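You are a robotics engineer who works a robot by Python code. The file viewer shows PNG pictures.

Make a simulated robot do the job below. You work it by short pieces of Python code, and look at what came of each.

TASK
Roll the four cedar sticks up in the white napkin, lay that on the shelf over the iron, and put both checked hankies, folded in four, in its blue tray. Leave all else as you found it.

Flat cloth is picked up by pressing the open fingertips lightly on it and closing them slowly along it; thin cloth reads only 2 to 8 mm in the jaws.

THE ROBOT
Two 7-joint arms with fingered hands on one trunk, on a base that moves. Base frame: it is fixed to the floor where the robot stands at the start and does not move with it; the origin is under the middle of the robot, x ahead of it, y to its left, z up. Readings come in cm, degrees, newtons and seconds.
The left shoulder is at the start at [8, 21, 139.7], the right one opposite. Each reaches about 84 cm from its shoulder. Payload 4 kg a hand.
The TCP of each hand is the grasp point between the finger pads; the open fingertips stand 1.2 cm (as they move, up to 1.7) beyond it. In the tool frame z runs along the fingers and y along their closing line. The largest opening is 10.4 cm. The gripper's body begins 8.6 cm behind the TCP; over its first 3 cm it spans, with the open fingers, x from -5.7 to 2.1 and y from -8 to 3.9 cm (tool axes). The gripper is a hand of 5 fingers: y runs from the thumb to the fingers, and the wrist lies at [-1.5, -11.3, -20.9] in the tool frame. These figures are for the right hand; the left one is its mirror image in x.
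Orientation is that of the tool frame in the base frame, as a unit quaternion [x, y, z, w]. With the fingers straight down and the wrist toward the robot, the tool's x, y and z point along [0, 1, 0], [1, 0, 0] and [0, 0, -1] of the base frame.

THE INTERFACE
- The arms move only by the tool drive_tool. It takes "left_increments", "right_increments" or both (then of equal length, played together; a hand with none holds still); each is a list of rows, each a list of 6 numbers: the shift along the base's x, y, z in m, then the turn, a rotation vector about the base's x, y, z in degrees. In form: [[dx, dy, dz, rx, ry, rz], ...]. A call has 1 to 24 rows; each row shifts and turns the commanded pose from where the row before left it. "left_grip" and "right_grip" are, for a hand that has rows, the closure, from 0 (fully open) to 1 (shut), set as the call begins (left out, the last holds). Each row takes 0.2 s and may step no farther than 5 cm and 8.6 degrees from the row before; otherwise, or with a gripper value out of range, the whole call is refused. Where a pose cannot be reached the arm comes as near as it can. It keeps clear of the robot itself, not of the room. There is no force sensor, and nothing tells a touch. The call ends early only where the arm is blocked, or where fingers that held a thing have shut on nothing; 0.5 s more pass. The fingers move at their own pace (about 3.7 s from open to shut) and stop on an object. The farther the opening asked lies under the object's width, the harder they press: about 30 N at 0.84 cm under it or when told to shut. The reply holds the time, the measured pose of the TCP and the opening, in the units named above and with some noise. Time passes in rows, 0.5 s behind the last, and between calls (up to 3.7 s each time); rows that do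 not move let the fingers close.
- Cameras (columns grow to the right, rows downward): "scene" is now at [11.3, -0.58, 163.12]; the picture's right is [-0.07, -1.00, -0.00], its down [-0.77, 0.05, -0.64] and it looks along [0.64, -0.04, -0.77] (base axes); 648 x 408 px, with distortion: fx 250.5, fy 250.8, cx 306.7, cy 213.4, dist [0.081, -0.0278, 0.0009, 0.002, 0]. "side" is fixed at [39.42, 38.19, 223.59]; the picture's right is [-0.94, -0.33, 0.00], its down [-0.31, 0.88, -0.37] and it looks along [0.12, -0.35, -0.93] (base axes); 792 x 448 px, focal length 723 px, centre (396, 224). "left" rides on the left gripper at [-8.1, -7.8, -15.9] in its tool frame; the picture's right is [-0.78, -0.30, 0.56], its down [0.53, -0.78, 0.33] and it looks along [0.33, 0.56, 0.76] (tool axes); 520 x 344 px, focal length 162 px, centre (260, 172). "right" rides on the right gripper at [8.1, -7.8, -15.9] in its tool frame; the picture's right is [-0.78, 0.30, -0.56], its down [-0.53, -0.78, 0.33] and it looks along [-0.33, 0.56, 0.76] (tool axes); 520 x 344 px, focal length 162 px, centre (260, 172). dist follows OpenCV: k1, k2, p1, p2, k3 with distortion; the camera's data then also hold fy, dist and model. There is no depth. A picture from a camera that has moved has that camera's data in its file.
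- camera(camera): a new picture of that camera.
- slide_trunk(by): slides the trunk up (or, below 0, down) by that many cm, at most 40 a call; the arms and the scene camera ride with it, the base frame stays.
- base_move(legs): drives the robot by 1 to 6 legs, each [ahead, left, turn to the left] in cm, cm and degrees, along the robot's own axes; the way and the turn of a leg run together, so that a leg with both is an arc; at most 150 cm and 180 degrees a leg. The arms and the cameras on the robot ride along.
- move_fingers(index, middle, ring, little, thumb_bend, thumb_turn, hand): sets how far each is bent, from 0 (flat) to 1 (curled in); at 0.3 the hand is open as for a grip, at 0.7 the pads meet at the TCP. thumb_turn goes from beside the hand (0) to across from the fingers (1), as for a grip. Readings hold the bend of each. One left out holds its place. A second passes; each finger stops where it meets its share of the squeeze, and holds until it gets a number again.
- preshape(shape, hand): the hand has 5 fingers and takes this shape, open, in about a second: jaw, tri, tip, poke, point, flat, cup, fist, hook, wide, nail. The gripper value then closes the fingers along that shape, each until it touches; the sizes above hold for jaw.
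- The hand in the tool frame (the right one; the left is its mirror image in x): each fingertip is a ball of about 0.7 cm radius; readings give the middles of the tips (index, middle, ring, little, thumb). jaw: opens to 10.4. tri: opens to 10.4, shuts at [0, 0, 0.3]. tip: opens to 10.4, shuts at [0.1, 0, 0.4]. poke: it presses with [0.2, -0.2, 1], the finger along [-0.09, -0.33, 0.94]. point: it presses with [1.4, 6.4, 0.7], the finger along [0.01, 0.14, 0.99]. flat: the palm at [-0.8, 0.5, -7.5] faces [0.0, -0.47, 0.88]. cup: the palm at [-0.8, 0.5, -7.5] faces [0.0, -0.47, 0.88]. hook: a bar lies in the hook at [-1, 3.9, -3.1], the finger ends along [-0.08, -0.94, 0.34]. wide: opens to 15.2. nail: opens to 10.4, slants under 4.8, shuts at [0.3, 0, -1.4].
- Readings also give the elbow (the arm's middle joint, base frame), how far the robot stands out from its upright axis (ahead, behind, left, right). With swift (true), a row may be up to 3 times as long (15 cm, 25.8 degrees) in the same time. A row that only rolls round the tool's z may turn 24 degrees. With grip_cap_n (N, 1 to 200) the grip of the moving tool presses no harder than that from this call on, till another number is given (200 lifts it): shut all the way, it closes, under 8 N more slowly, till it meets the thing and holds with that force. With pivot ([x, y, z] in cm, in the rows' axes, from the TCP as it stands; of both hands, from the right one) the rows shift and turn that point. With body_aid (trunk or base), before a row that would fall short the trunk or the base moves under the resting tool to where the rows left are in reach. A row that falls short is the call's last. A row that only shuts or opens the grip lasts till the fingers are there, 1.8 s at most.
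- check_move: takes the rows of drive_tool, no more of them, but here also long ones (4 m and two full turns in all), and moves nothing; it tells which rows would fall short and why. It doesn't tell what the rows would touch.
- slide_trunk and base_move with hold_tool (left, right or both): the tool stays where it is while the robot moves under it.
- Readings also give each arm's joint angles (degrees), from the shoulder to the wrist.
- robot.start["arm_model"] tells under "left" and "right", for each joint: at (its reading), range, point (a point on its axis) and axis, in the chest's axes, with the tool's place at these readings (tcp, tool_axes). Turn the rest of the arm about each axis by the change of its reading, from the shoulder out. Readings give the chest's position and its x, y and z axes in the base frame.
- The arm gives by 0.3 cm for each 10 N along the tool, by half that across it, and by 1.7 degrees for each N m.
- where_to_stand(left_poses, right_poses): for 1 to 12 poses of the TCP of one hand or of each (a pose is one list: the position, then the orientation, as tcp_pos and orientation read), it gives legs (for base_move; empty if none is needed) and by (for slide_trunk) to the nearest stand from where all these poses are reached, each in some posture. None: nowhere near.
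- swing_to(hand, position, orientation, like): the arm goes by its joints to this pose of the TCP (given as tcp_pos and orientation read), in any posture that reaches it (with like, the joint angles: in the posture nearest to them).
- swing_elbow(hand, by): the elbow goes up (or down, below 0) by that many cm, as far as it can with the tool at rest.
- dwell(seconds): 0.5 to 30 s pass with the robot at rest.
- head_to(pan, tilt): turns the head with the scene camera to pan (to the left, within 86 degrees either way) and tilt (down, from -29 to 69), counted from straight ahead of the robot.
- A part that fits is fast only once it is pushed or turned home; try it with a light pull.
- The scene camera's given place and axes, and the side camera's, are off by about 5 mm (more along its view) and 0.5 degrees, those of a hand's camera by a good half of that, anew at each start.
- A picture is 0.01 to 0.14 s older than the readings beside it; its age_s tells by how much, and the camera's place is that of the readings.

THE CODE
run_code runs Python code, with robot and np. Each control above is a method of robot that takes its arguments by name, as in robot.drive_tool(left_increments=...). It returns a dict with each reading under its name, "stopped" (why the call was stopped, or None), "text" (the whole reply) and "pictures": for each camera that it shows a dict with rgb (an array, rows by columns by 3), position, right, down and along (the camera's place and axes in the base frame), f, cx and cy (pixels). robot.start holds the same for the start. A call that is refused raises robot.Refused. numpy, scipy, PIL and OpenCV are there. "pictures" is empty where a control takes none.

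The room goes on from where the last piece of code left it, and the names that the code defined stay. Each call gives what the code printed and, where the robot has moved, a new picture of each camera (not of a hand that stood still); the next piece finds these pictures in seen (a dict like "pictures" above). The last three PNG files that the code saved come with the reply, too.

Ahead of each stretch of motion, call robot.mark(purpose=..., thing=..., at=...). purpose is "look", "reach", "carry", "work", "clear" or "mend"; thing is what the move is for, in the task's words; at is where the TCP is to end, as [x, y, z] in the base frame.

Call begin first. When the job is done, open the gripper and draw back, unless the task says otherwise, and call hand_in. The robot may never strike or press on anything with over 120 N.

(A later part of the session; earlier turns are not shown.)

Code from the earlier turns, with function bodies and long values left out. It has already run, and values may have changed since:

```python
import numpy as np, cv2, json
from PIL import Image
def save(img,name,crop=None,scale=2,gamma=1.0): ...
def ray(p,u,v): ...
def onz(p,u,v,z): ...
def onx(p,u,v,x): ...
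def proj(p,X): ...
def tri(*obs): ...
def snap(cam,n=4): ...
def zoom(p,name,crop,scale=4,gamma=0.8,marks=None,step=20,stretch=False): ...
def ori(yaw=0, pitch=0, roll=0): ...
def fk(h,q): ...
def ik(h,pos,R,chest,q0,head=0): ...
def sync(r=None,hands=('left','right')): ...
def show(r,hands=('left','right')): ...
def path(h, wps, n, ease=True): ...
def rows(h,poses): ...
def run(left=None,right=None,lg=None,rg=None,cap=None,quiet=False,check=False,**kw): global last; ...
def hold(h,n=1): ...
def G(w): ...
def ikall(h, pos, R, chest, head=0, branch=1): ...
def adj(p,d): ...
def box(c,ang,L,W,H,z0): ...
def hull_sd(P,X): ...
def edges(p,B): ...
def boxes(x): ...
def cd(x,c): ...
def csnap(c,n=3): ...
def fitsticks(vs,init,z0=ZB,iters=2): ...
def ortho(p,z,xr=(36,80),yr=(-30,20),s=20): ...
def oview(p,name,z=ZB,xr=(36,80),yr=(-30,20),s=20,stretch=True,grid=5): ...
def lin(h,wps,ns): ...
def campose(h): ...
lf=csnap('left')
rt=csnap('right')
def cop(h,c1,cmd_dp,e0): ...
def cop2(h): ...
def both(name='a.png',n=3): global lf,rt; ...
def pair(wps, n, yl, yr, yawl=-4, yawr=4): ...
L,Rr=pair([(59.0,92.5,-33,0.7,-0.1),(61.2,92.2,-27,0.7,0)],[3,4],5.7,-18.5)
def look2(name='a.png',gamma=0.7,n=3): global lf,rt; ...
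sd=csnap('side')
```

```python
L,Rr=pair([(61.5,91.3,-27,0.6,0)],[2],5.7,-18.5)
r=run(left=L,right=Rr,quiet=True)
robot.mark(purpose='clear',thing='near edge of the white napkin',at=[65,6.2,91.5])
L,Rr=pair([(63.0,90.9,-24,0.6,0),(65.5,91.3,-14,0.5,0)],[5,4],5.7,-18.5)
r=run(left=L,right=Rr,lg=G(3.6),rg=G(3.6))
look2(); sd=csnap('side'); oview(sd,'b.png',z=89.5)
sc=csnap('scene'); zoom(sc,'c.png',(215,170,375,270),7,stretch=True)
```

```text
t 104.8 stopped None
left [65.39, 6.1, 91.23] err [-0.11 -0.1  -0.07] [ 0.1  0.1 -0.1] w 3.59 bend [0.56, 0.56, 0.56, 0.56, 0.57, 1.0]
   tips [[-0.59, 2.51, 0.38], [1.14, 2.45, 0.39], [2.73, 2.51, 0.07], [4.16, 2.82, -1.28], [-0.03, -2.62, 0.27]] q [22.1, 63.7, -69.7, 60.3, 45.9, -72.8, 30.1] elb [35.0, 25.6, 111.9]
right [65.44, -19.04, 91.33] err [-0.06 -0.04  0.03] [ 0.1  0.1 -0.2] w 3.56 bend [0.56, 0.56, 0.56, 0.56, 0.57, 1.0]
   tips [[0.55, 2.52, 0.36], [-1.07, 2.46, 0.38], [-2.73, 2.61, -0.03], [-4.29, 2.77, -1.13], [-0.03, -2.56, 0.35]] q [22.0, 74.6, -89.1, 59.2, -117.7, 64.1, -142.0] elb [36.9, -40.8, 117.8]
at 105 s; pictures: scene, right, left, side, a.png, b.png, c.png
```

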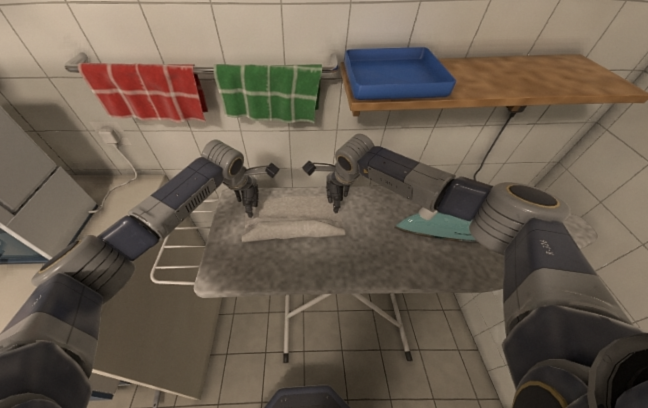

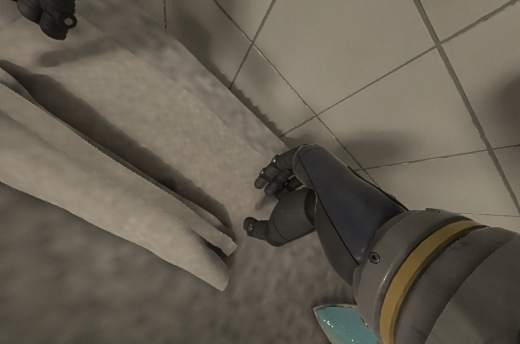

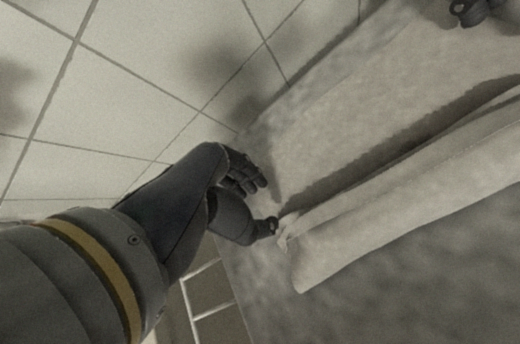

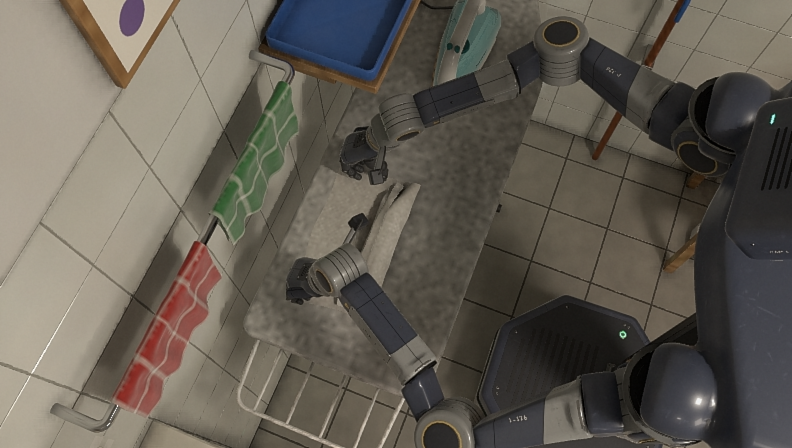

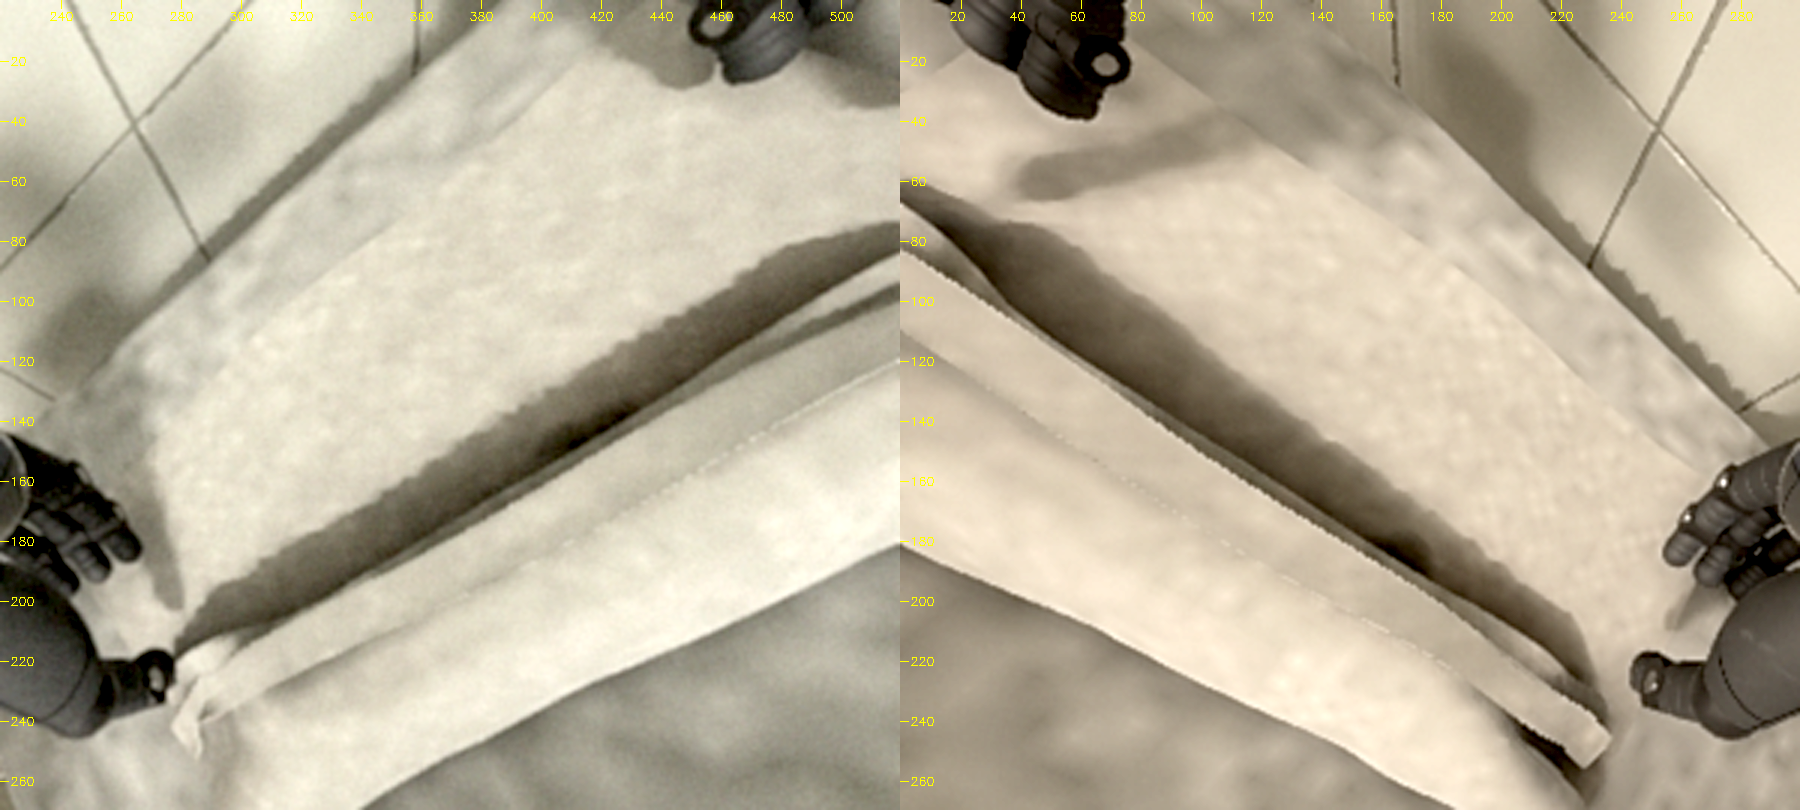

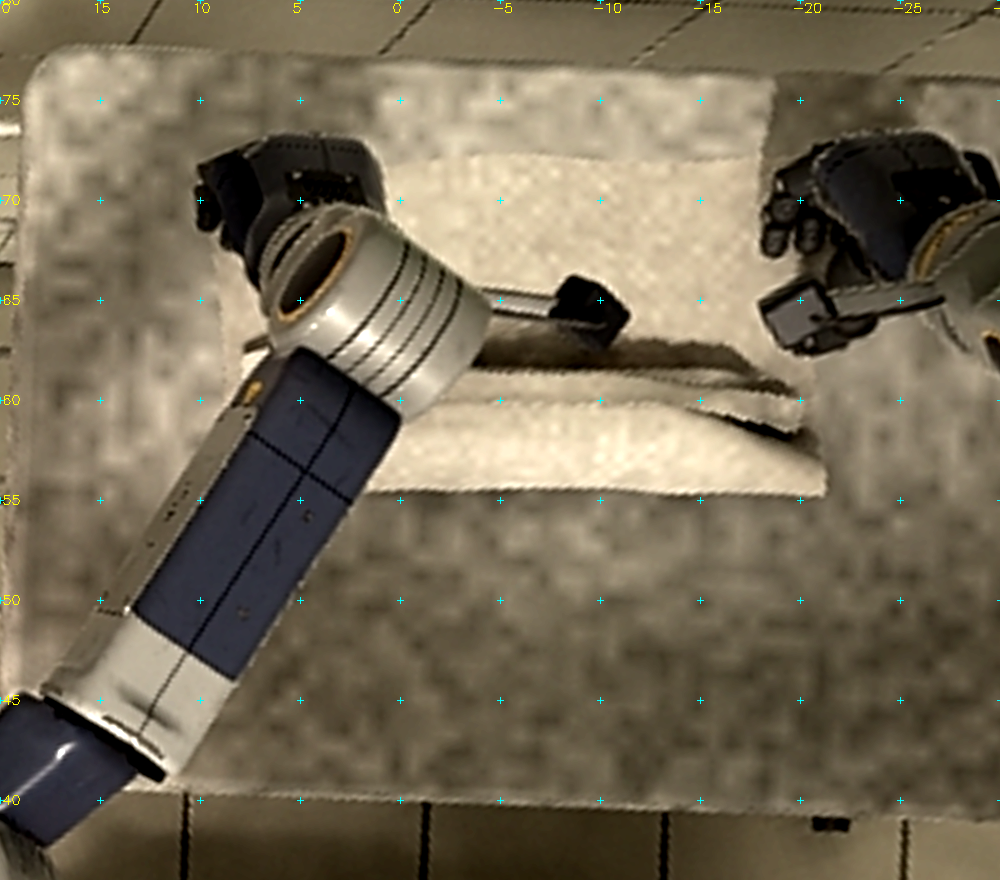

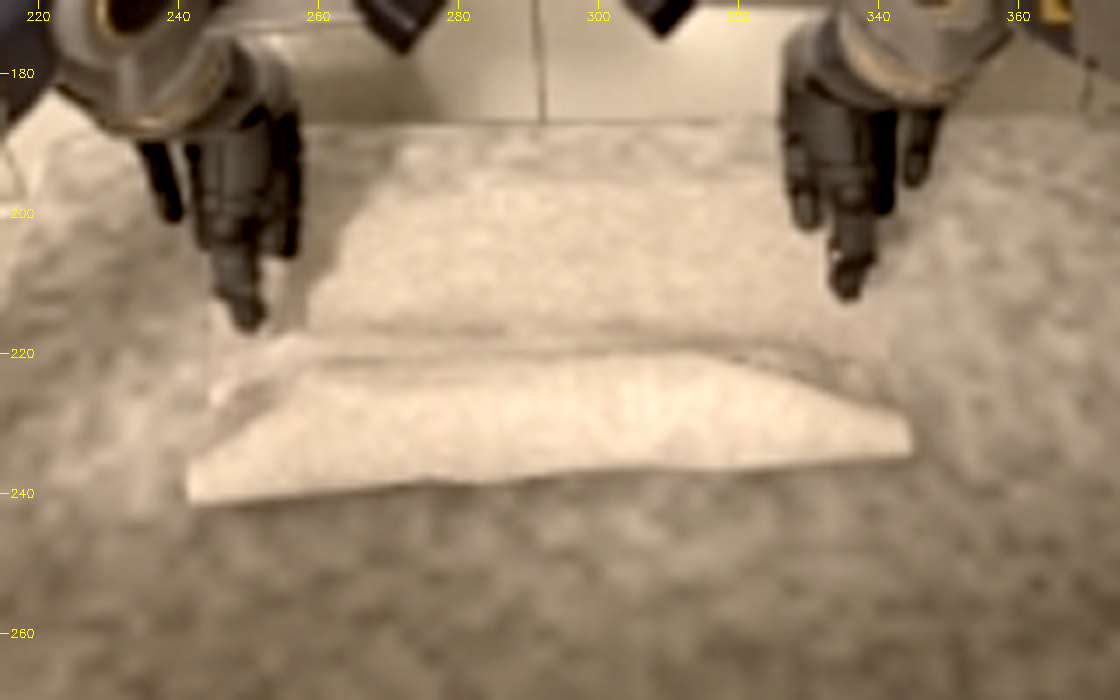

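```python
import time; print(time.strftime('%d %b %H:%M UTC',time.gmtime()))
lf=csnap('left',8); rt=csnap('right',8); sc=csnap('scene',8); sd=csnap('side',8)
ims=[oview(p,None,z=90,xr=(52,66),yr=(-24,12),s=30,grid=2) for p in (lf,rt,sc,sd)]
Image.fromarray(np.vstack([np.hstack(ims[:2]),np.hstack(ims[2:])])).save('a.png')
for p in (lf,rt,sc,sd): print(p['position'].round(1))
import matplotlib; matplotlib.use('Agg'); import matplotlib.pyplot as plt
fig,ax=plt.subplots(4,1,figsize=(12,10))
for a,p in zip(ax,(lf,rt,sc,sd)):
    o=ortho(p,90,(52,66),(-9,-6),30).astype(float).mean(2).mean(1); a.plot(66-np.arange(len(o))/30,o); a.set_xticks(np.arange(52,66.1,.5)); a.grid()
plt.tight_layout(); plt.savefig('b.png')
```

```text
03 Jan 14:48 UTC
[ 60.9  -1.6 108.6]
[ 61.1 -11.3 109. ]
[ 13.9  -7.7 148.9]
[ 39.4  39.  222.7]
Traceback (most recent call last):
  File "code41", line 7, in <module>
    import matplotlib; matplotlib.use('Agg'); import matplotlib.pyplot as plt
    ^^^^^^^^^^^^^^^^^
ModuleNotFoundError: No module named 'matplotlib'
at 105 s; pictures: none, as the robot has not moved
```

```python
Image.fromarray(np.vstack([np.hstack(ims[:2]),np.hstack(ims[2:])])).save('a.png')
for nm,p in zip('lf rt sc sd'.split(),(lf,rt,sc,sd)):
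    o=ortho(p,90,(52,66),(-9,-6),30).astype(float).mean(2).mean(1)
    print(nm,' '.join(f'{66-i/30:.1f}:{o[i]:.0f}' for i in range(60,360,6)))
```

```text
lf 64.0:124 63.8:120 63.6:109 63.4:88 63.2:75 63.0:70 62.8:66 62.6:61 62.4:57 62.2:51 62.0:44 61.8:38 61.6:36 61.4:61 61.2:59 61.0:115 60.8:122 60.6:122 60.4:122 60.2:119 60.0:114 59.8:111 59.6:109 59.4:113 59.2:120 59.0:125 58.8:129 58.6:132 58.4:134 58.2:136 58.0:136 57.8:136 57.6:138 57.4:142 57.2:143 57.0:145 56.8:145 56.6:144 56.4:145 56.2:144 56.0:115 55.8:79 55.6:84 55.4:87 55.2:91 55.0:96 54.8:100 54.6:102 54.4:101 54.2:99
rt 64.0:108 63.8:105 63.6:88 63.4:70 63.2:61 63.0:55 62.8:51 62.6:47 62.4:45 62.2:44 62.0:39 61.8:33 61.6:41 61.4:54 61.2:61 61.0:110 60.8:109 60.6:110 60.4:108 60.2:106 60.0:104 59.8:103 59.6:103 59.4:109 59.2:111 59.0:116 58.8:118 58.6:121 58.4:124 58.2:125 58.0:125 57.8:124 57.6:127 57.4:129 57.2:131 57.0:132 56.8:132 56.6:132 56.4:132 56.2:133 56.0:67 55.8:73 55.6:77 55.4:79 55.2:83 55.0:87 54.8:89 54.6:90 54.4:90 54.2:88
sc 64.0:131 63.8:131 63.6:131 63.4:130 63.2:128 63.0:126 62.8:124 62.6:121 62.4:118 62.2:116 62.0:117 61.8:119 61.6:122 61.4:122 61.2:119 61.0:114 60.8:112 60.6:116 60.4:124 60.2:130 60.0:135 59.8:137 59.6:139 59.4:140 59.2:141 59.0:141 58.8:142 58.6:144 58.4:146 58.2:147 58.0:147 57.8:147 57.6:147 57.4:146 57.2:145 57.0:144 56.8:144 56.6:145 56.4:145 56.2:143 56.0:141 55.8:138 55.6:137 55.4:136 55.2:133 55.0:127 54.8:112 54.6:94 54.4:84 54.2:81
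sd 64.0:45 63.8:72 63.6:70 63.4:63 63.2:61 63.0:56 62.8:56 62.6:53 62.4:50 62.2:49 62.0:46 61.8:42 61.6:40 61.4:69 61.2:106 61.0:122 60.8:121 60.6:120 60.4:117 60.2:111 60.0:108 59.8:112 59.6:120 59.4:126 59.2:127 59.0:128 58.8:132 58.6:133 58.4:133 58.2:132 58.0:133 57.8:137 57.6:139 57.4:140 57.2:140 57.0:140 56.8:138 56.6:139 56.4:139 56.2:137 56.0:135 55.8:140 55.6:118 55.4:73 55.2:77 55.0:80 54.8:80 54.6:80 54.4:82 54.2:87
at 105 s; pictures: none, as the robot has not moved
```

```python
robot.mark(purpose='reach',thing='hem of the white napkin on the cedar sticks',at=[53.6,-6.2,93.2])
L=path('left',[((65.5,7.5,94.5),ori(-5,-10)),((66,14,96),ori(-10,-3)),((66,16,95),ori(-10,0))],[3,5,4])
Rr=path('right',[((64.5,-18.5,94.5),ori(4,-6)),((56.5,-10,95.5),ori(1,0)),((53.6,-6.2,93.4),ori(0,0))],[3,5,4])
run(left=L,right=Rr,check=True)
r=run(left=L,right=Rr,rg=G(7.6))
lf=csnap('left',6); rt=csnap('right',6); sc=csnap('scene',6); sd=csnap('side',6)
zoom(rt,'a.png',(80,20,360,260),5,stretch=True,gamma=.8); zoom(lf,'b.png',(260,80,520,344),4,stretch=True,gamma=.8)
oview(sd,'c.png',z=90)
```

```text
left rows 12 max step 1.64 1.72
right rows 12 max step 2.95 2.67
every row is in reach
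left fingertips at the last pose, as now bent (base frame): [[68.2, 14.9, 94.5], [68.5, 16.6, 94.5], [68.8, 18.2, 94.8], [69.4, 19.6, 96.1], [63.3, 16.4, 94.6]]
right fingertips at the last pose, as now bent (base frame): [[56.0, -5.6, 92.9], [56.0, -7.3, 92.9], [56.1, -9.0, 93.3], [56.3, -10.5, 94.5], [50.9, -6.2, 93.0]]
t 108.3 stopped None
left [65.9, 15.91, 94.91] err [-0.1  -0.09 -0.09] [ 0.2 -0.  -0.1] w 3.59 bend [0.56, 0.56, 0.56, 0.56, 0.57, 1.0]
   tips [[-0.59, 2.51, 0.38], [1.14, 2.45, 0.39], [2.73, 2.51, 0.07], [4.16, 2.82, -1.28], [-0.03, -2.62, 0.27]] q [42.9, 59.4, -69.2, 75.4, 45.4, -63.7, 15.2] elb [28.4, 32.6, 109.9]
right [53.54, -6.19, 93.42] err [-0.06  0.01  0.02] [-0.1  0.1 -0.2] w 7.67 bend [0.41, 0.41, 0.41, 0.41, 0.4, 0.99]
   tips [[0.59, 4.46, 0.42], [-1.14, 4.42, 0.42], [-2.84, 4.64, 0.02], [-4.25, 4.67, -1.33], [0.03, -4.64, 0.28]] q [15.0, 71.7, -96.0, 92.1, -145.6, 79.3, -95.9] elb [37.9, -37.4, 116.5]
at 108 s; pictures: scene, right, left, side, a.png, b.png, c.png
```

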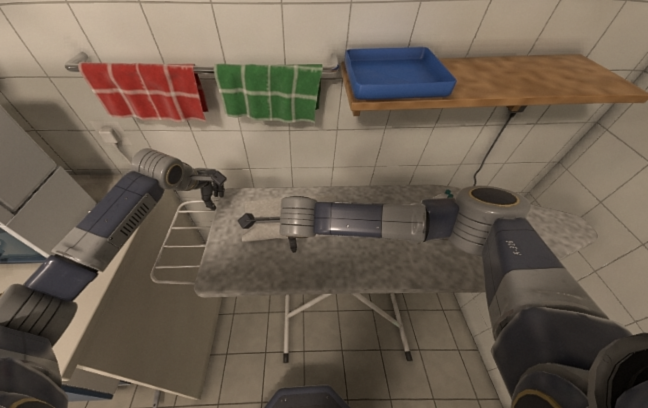

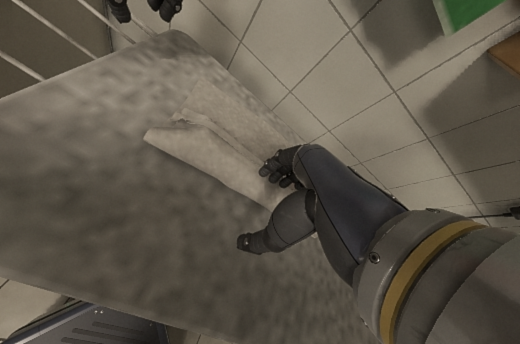

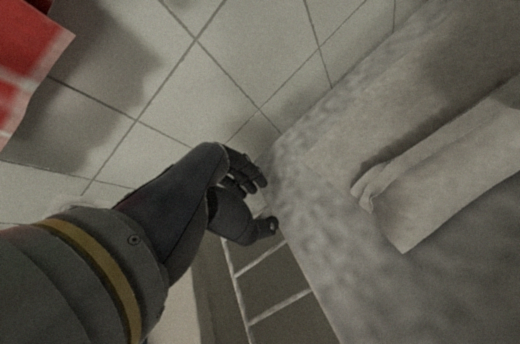

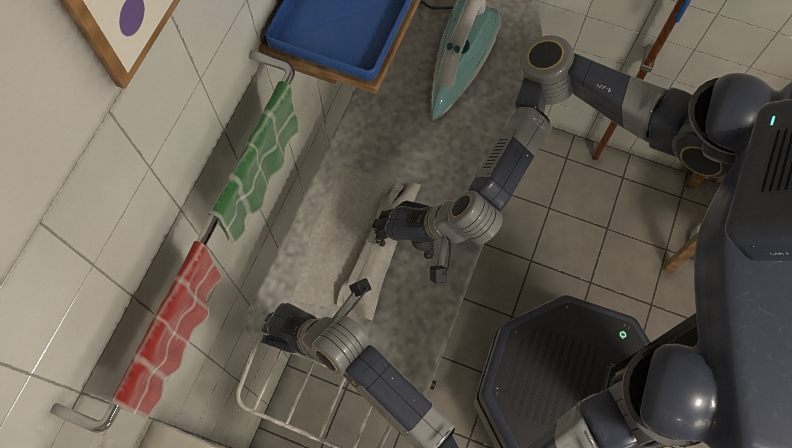

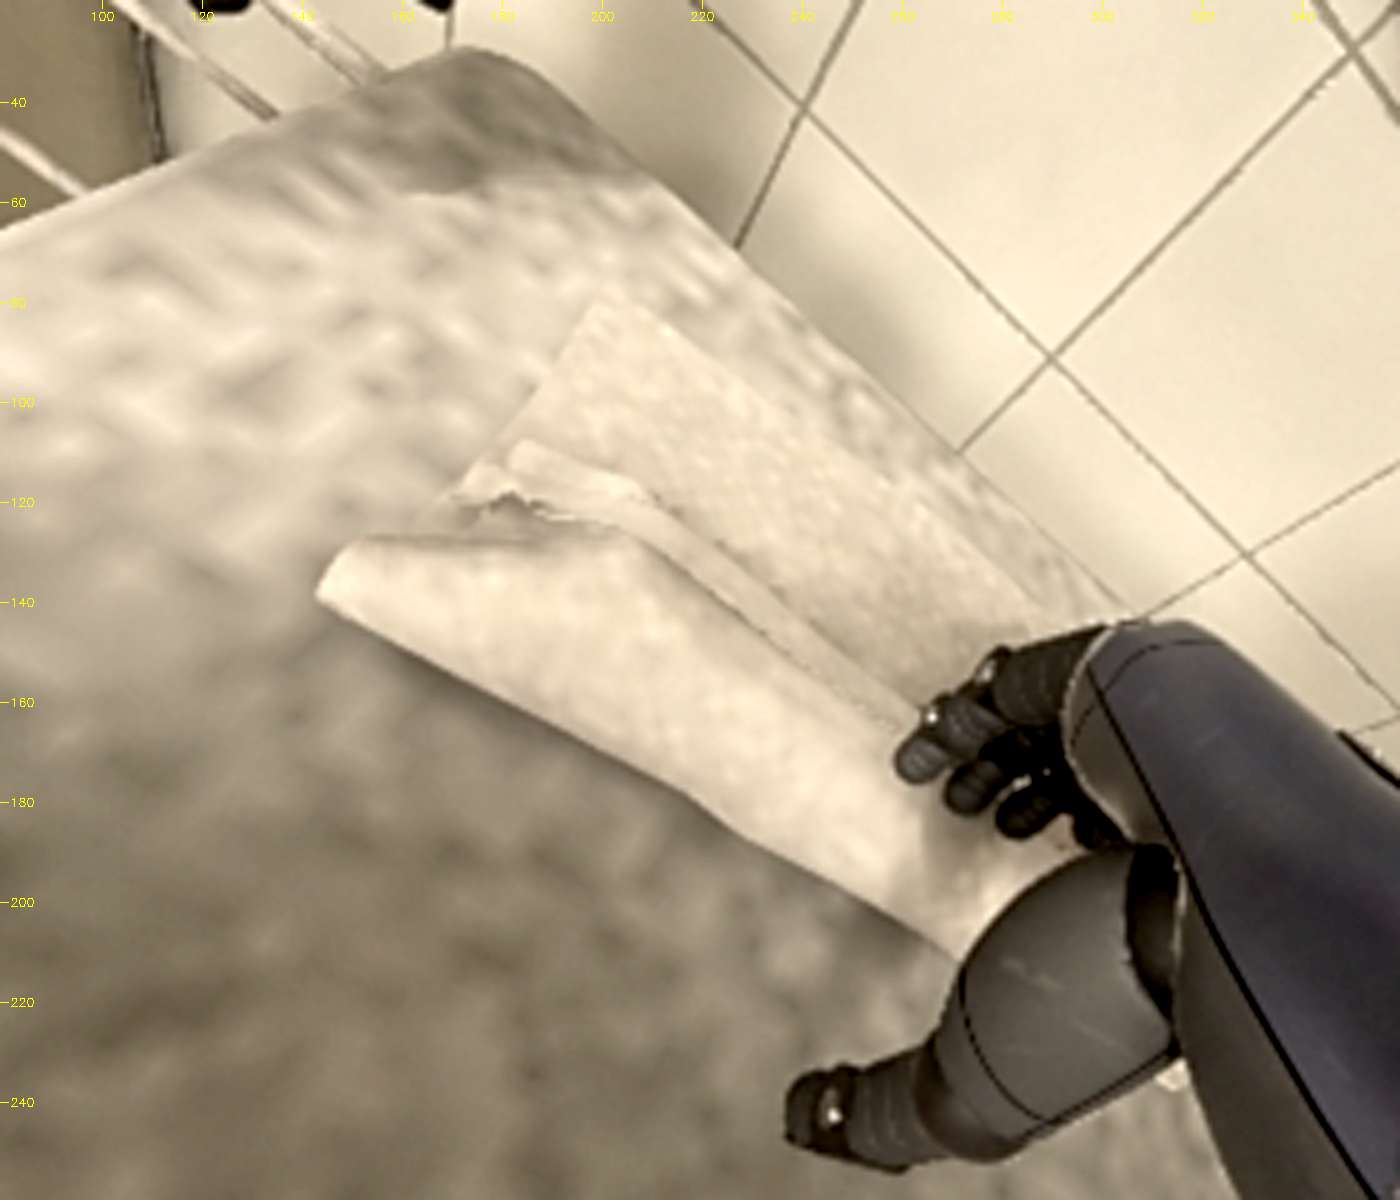

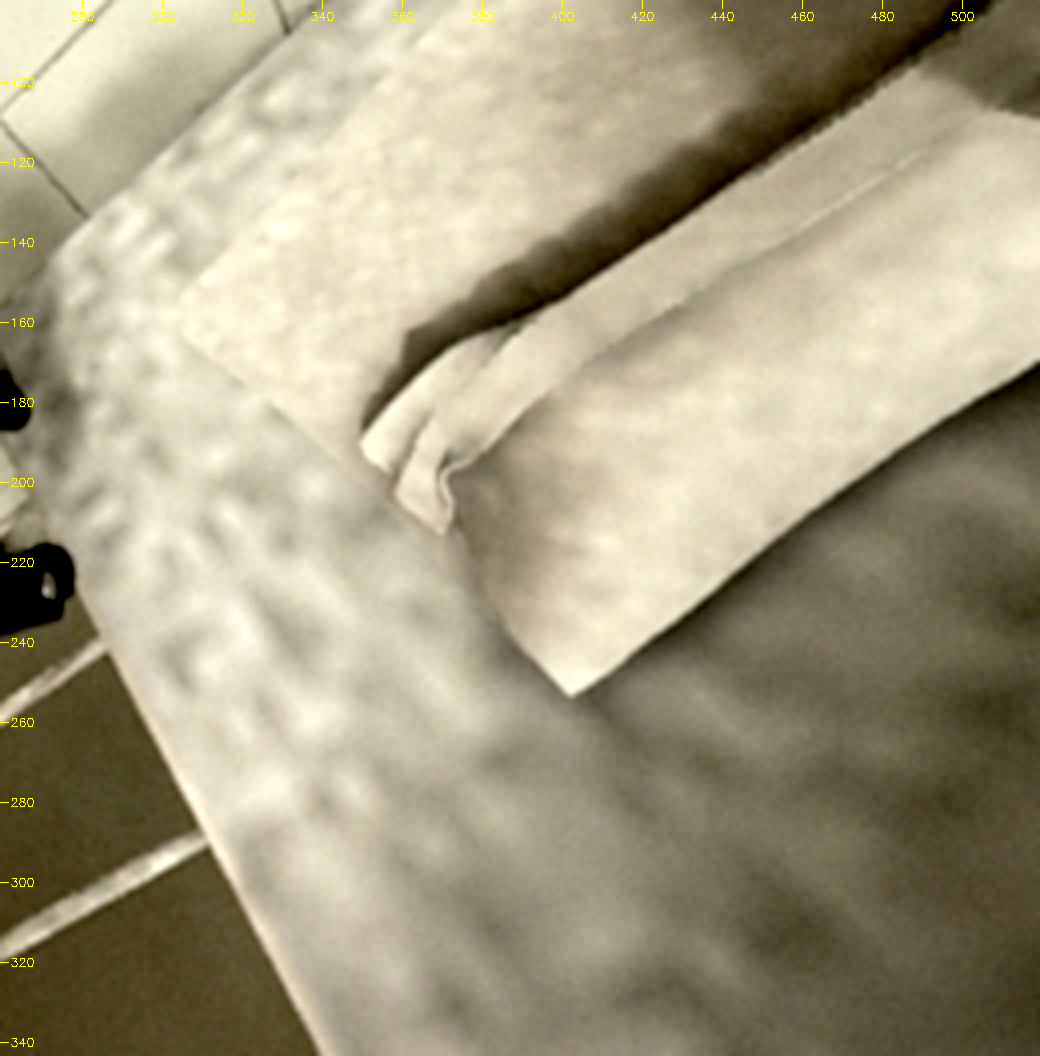

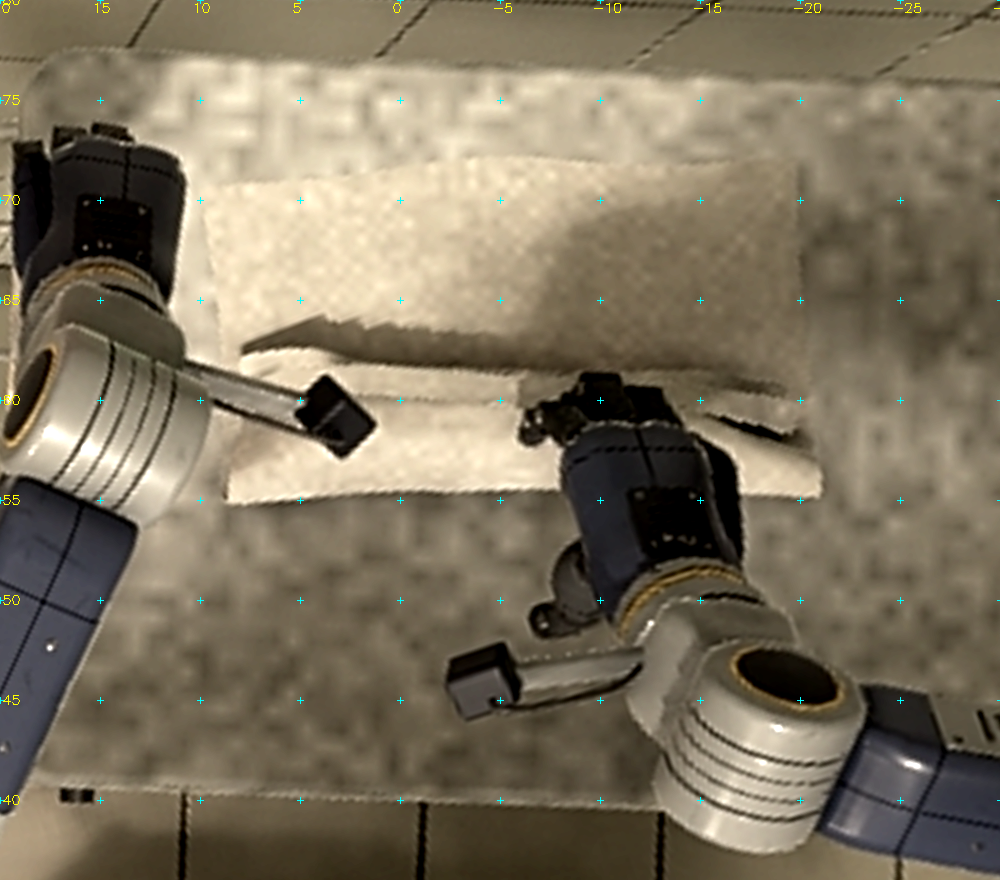

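```python
def line3(p,uvs,q,uvq):
    # points of p's rays that meet the plane through q's two image points
    o,d1=ray(q,*uvq[0]); _,d2=ray(q,*uvq[1]); n=np.cross(d1,d2)
    out=[]
    for uv in uvs:
        a,d=ray(p,*uv); out.append((a+d*((o-a)@n)/(d@n)).round(2))
    return out
print('hem edge',line3(rt,[(232,146),(246,156),(258,165)],lf,[(450,138.5),(492,115.5)]))
print('hem far',line3(rt,[(232,137),(246,148),(258,157)],lf,[(440,127),(488,96)]))
print(lf['position'],rt['position'])
```

```text
hem edge [array([60.41, -0.75, 90.49]), array([59.89, -3.12, 91.11]), array([59.46, -5.22, 91.54])]
hem far [array([61.77, -0.1 , 90.53]), array([61.5 , -2.71, 90.67]), array([61.24, -4.98, 90.91])]
[ 56.64959946   9.36662931 110.8178646 ] [ 45.58330306   1.91551115 109.57794266]
at 108 s; pictures: none, as the robot has not moved
```

```python
robot.mark(purpose='work',thing='white napkin: stroke its hem down round the cedar sticks',at=[58.7,-6.2,89.5])
r=run(right=lin('right',[((54.2,-6.2,92.2),None)],[3]))
rt=csnap('right'); zoom(rt,'a.png',(160,80,340,240),6,stretch=True,gamma=.8)
```

```text
t 109.4 stopped None
right [54.08, -6.16, 92.31] err [-0.12  0.04  0.11] [-0.1 -0.1 -0.2] w 7.61 bend [0.41, 0.41, 0.41, 0.41, 0.4, 0.99]
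   tips [[0.59, 4.46, 0.42], [-1.1, 4.51, 0.3], [-2.84, 4.64, 0.02], [-4.25, 4.67, -1.33], [0.03, -4.64, 0.28]] q [14.7, 70.8, -97.0, 90.2, -146.7, 77.4, -95.9] elb [37.8, -37.3, 116.1]
at 109 s; pictures: scene, right, side, a.png
```

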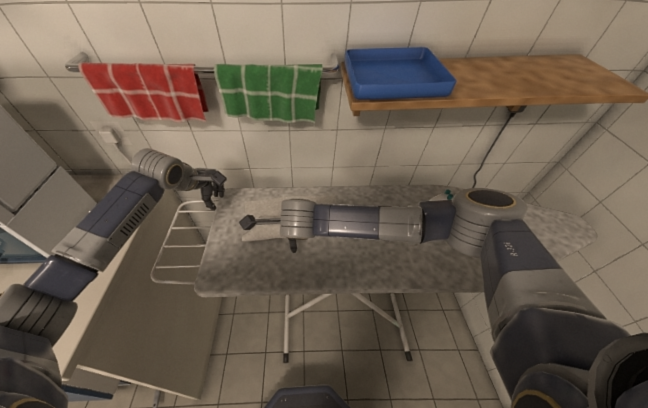

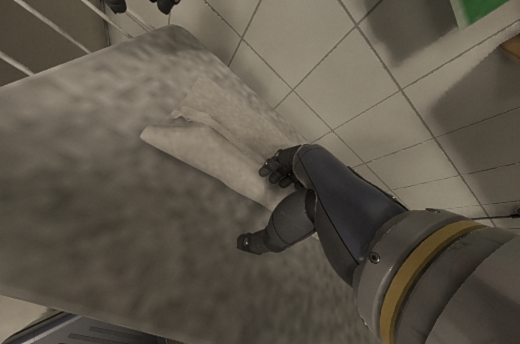

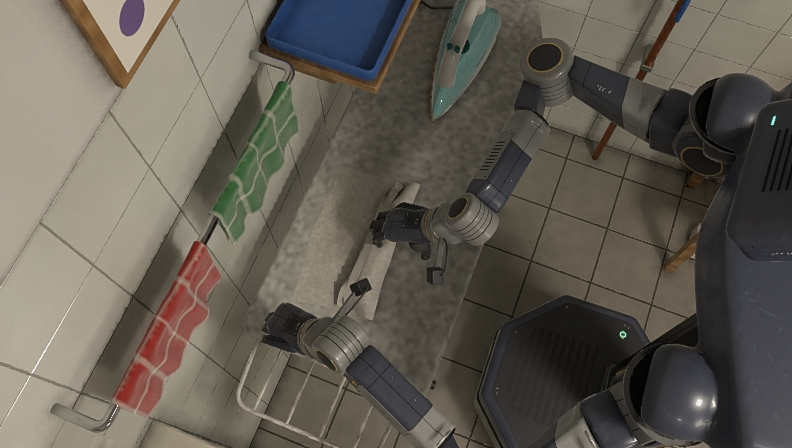

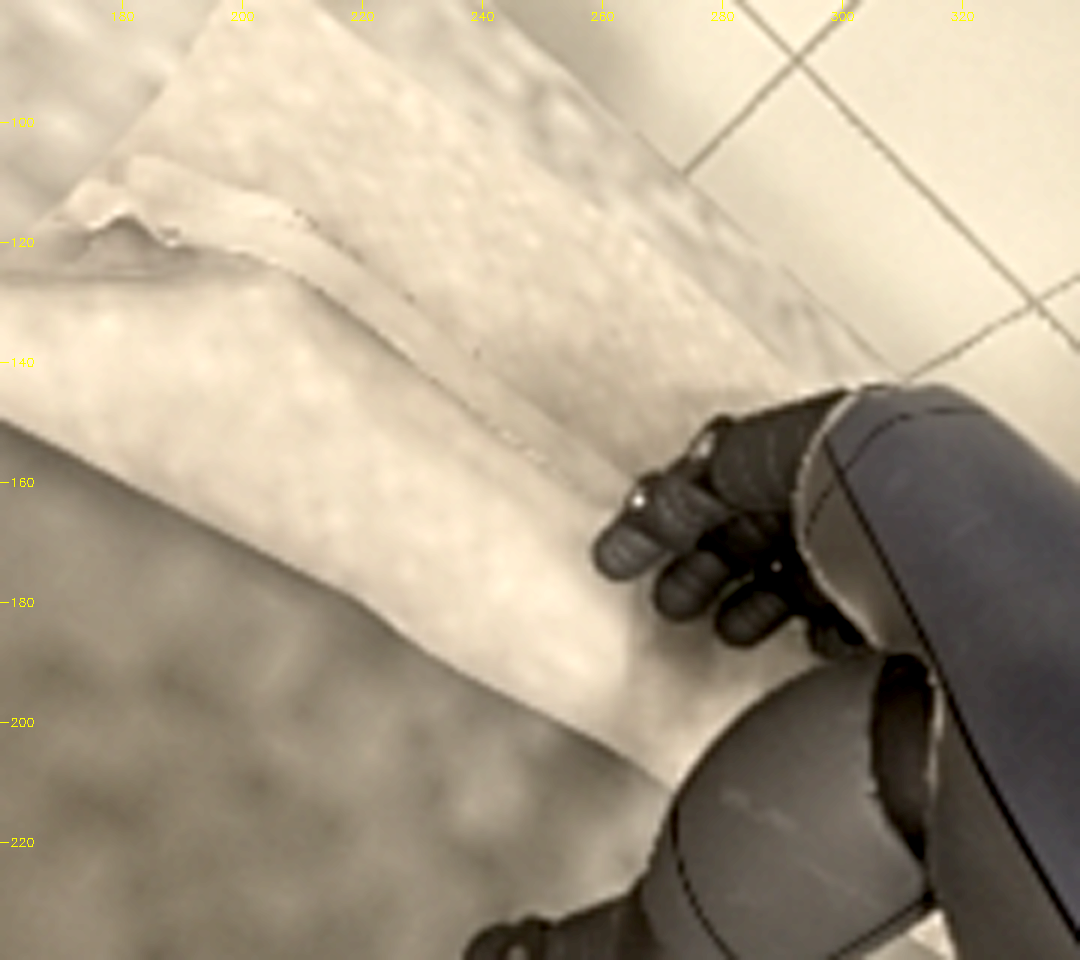

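```python
r=run(right=lin('right',[((54.3,-6.2,92.5),None),((55.5,-6.2,92.45),None),((55.9,-6.2,92.05),None)],[1,2,1]))
rt=csnap('right'); lf=csnap('left'); zoom(rt,'a.png',(160,80,340,240),6,stretch=True,gamma=.8); zoom(lf,'b.png',(330,40,520,260),5,stretch=True,gamma=.8)
```

```text
t 110.5 stopped None
right [55.85, -6.12, 92.32] err [-0.05  0.08  0.27] [-0.1 -0.2 -0.2] w 7.7 bend [0.41, 0.4, 0.41, 0.41, 0.4, 0.99]
   tips [[0.59, 4.46, 0.42], [-1.08, 4.59, 0.37], [-2.84, 4.64, 0.02], [-4.25, 4.67, -1.33], [0.03, -4.64, 0.28]] q [13.9, 71.5, -96.4, 86.6, -145.6, 75.1, -97.9] elb [38.0, -36.9, 116.4]
at 111 s; pictures: scene, right, side, a.png, b.png
```

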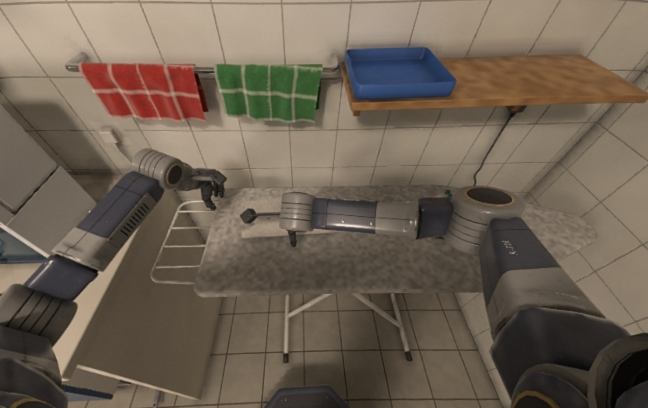

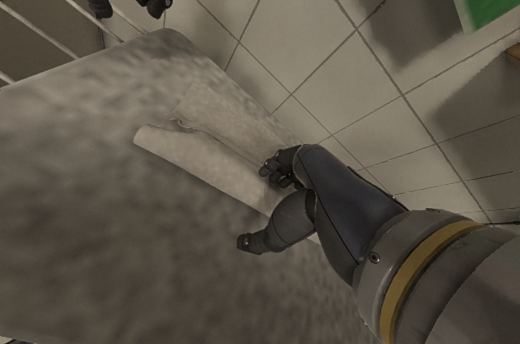

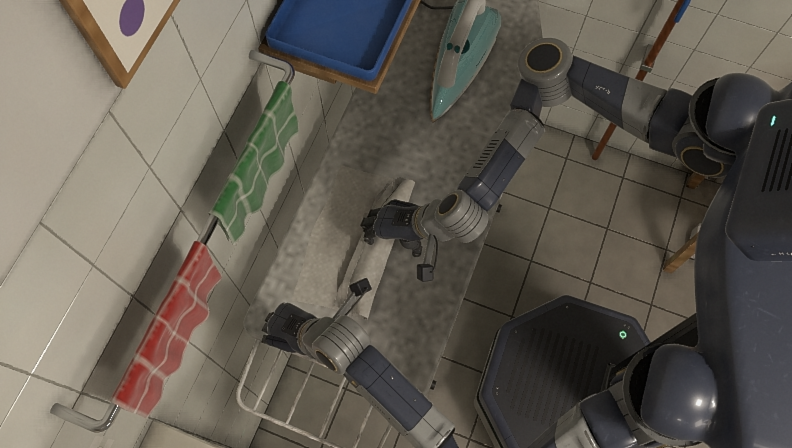

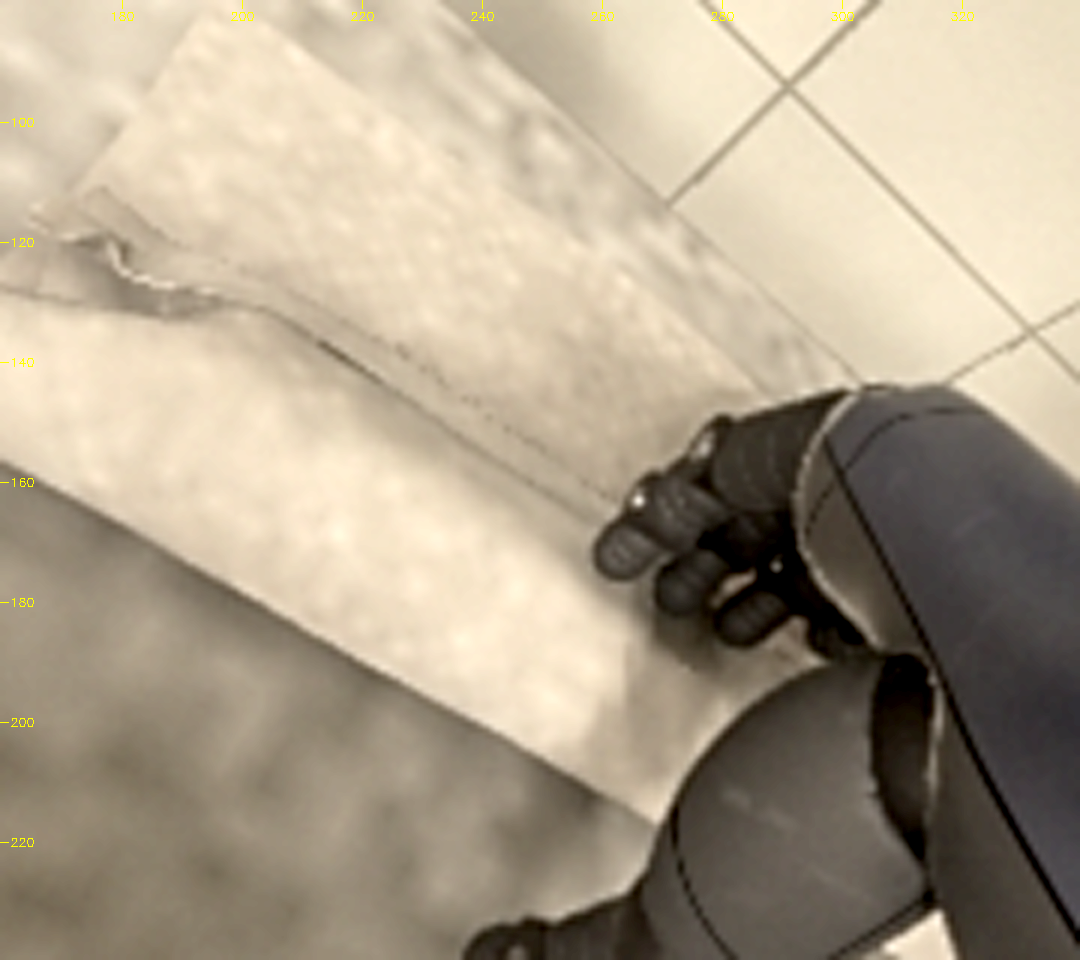

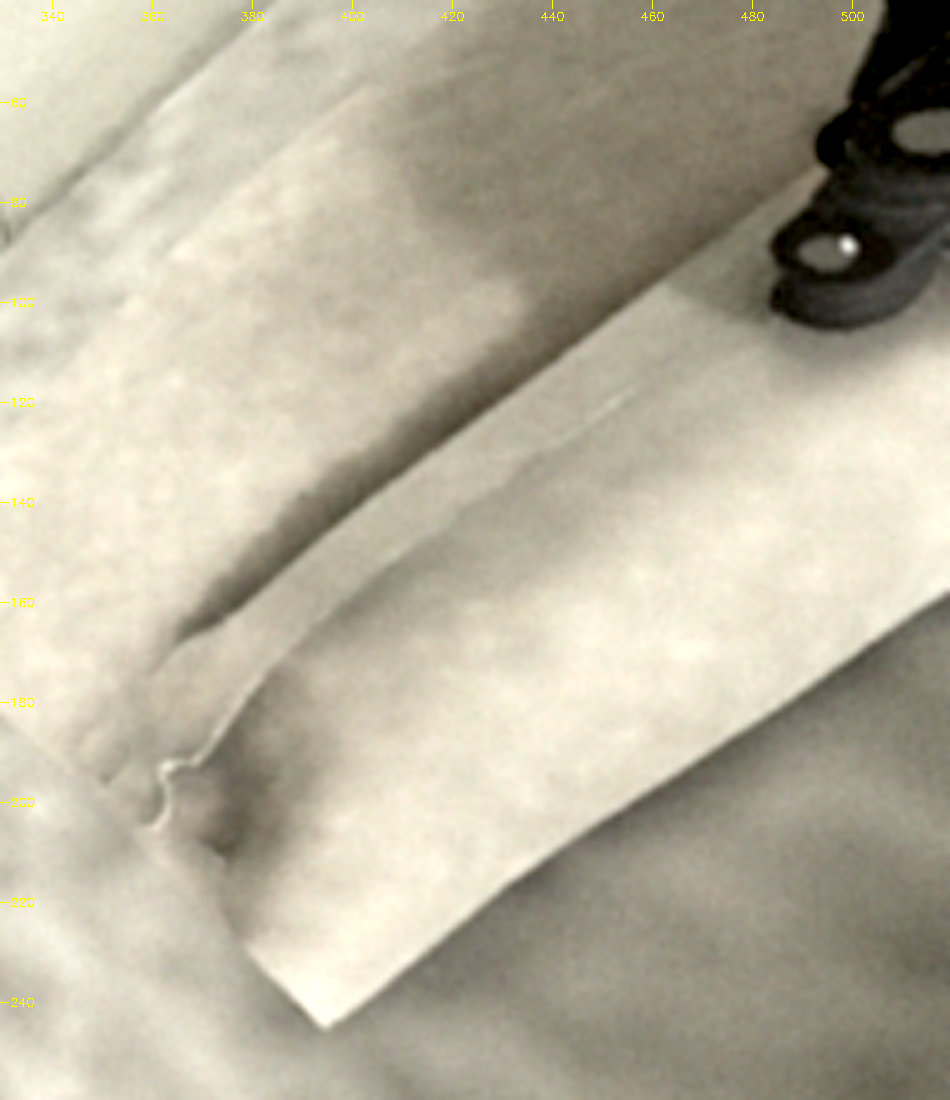

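```python
lf=csnap('left',8); rt=csnap('right',8); sc=csnap('scene',8); sd=csnap('side',8)
ims=[oview(p,None,z=89.5,xr=(52,74),yr=(-24,12),s=26,grid=2) for p in (lf,rt,sc,sd)]
Image.fromarray(np.vstack([np.hstack(ims[:2]),np.hstack(ims[2:])])).save('a.png')
```

```text
at 111 s; pictures: a.png
```

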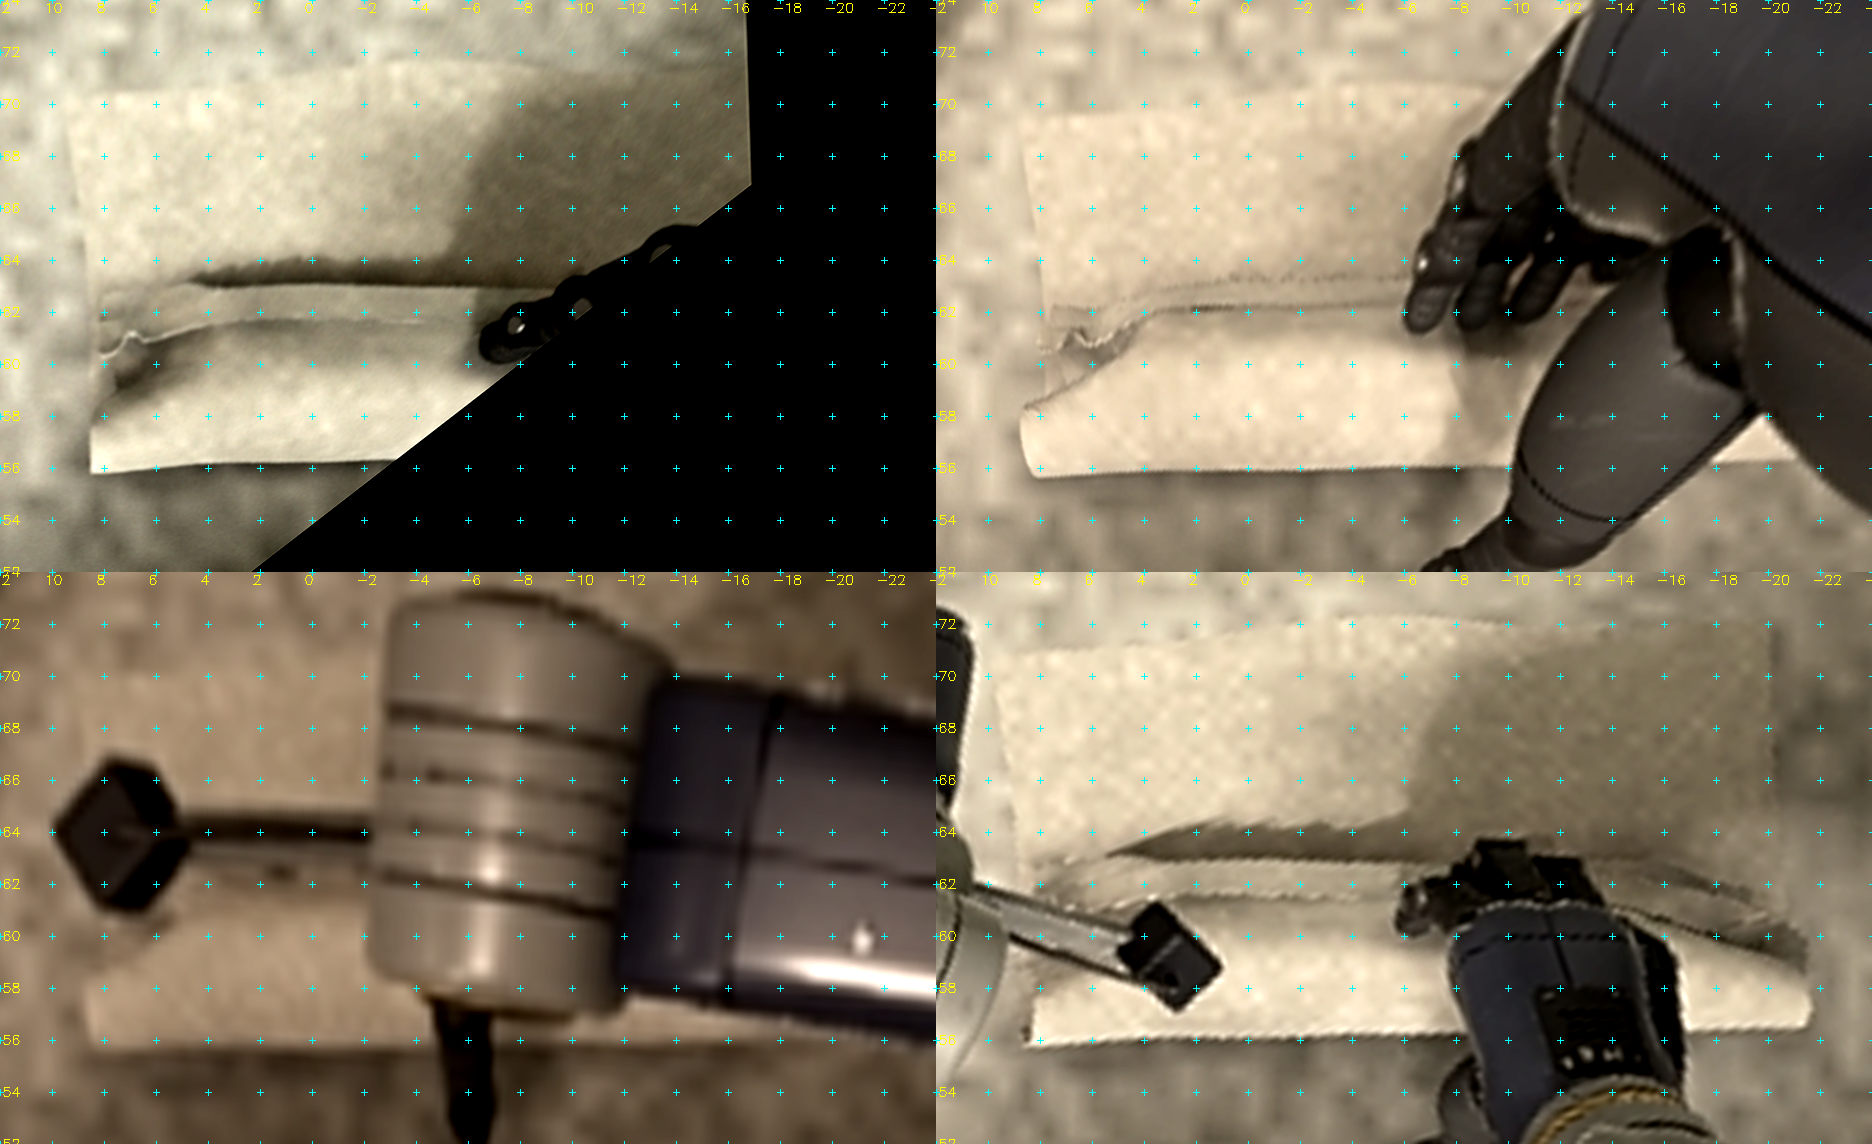

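```python
robot.mark(purpose='work',thing='cedar sticks in the white napkin: draw them together',at=[58.7,-6.2,89.4])
r=run(right=path('right',[((55.9,-6.2,93.1),None),((58.6,-6.2,92.8),None),((59.3,-6.2,91.3),None),((59.3,-6.2,89.45),None)],[2,3,2,3]),quiet=True)
print(r['right_tcp_pos'])
r=run(right=lin('right',[((58.6,-6.2,89.45),None),(None,None)],[6,3]),rg=1,cap=10)
lf=csnap('left',5); rt=csnap('right',5); sd=csnap('side',5)
zoom(rt,'a.png',(140,60,340,260),5,stretch=True,gamma=.8); zoom(lf,'b.png',(330,40,520,280),4,stretch=True,gamma=.8)
oview(sd,'c.png',z=89.5,xr=(50,76),yr=(-24,12),s=30,grid=2)
```

```text
[59.21, -6.14, 89.41]
t 115.7 stopped None
right [58.53, -6.12, 89.43] err [-0.07  0.08 -0.02] [-0.1  0.1 -0.1] w 4.35 bend [0.55, 0.54, 0.55, 0.6, 0.5, 1.0]
   tips [[0.6, 2.68, 0.39], [-1.14, 2.73, 0.38], [-2.78, 2.78, 0.05], [-4.26, 2.25, -1.29], [0.13, -3.57, 0.24]] q [12.0, 69.5, -96.9, 78.1, -146.1, 69.1, -100.6] elb [38.0, -36.0, 115.3]
at 116 s; pictures: scene, right, side, a.png, b.png, c.png
```

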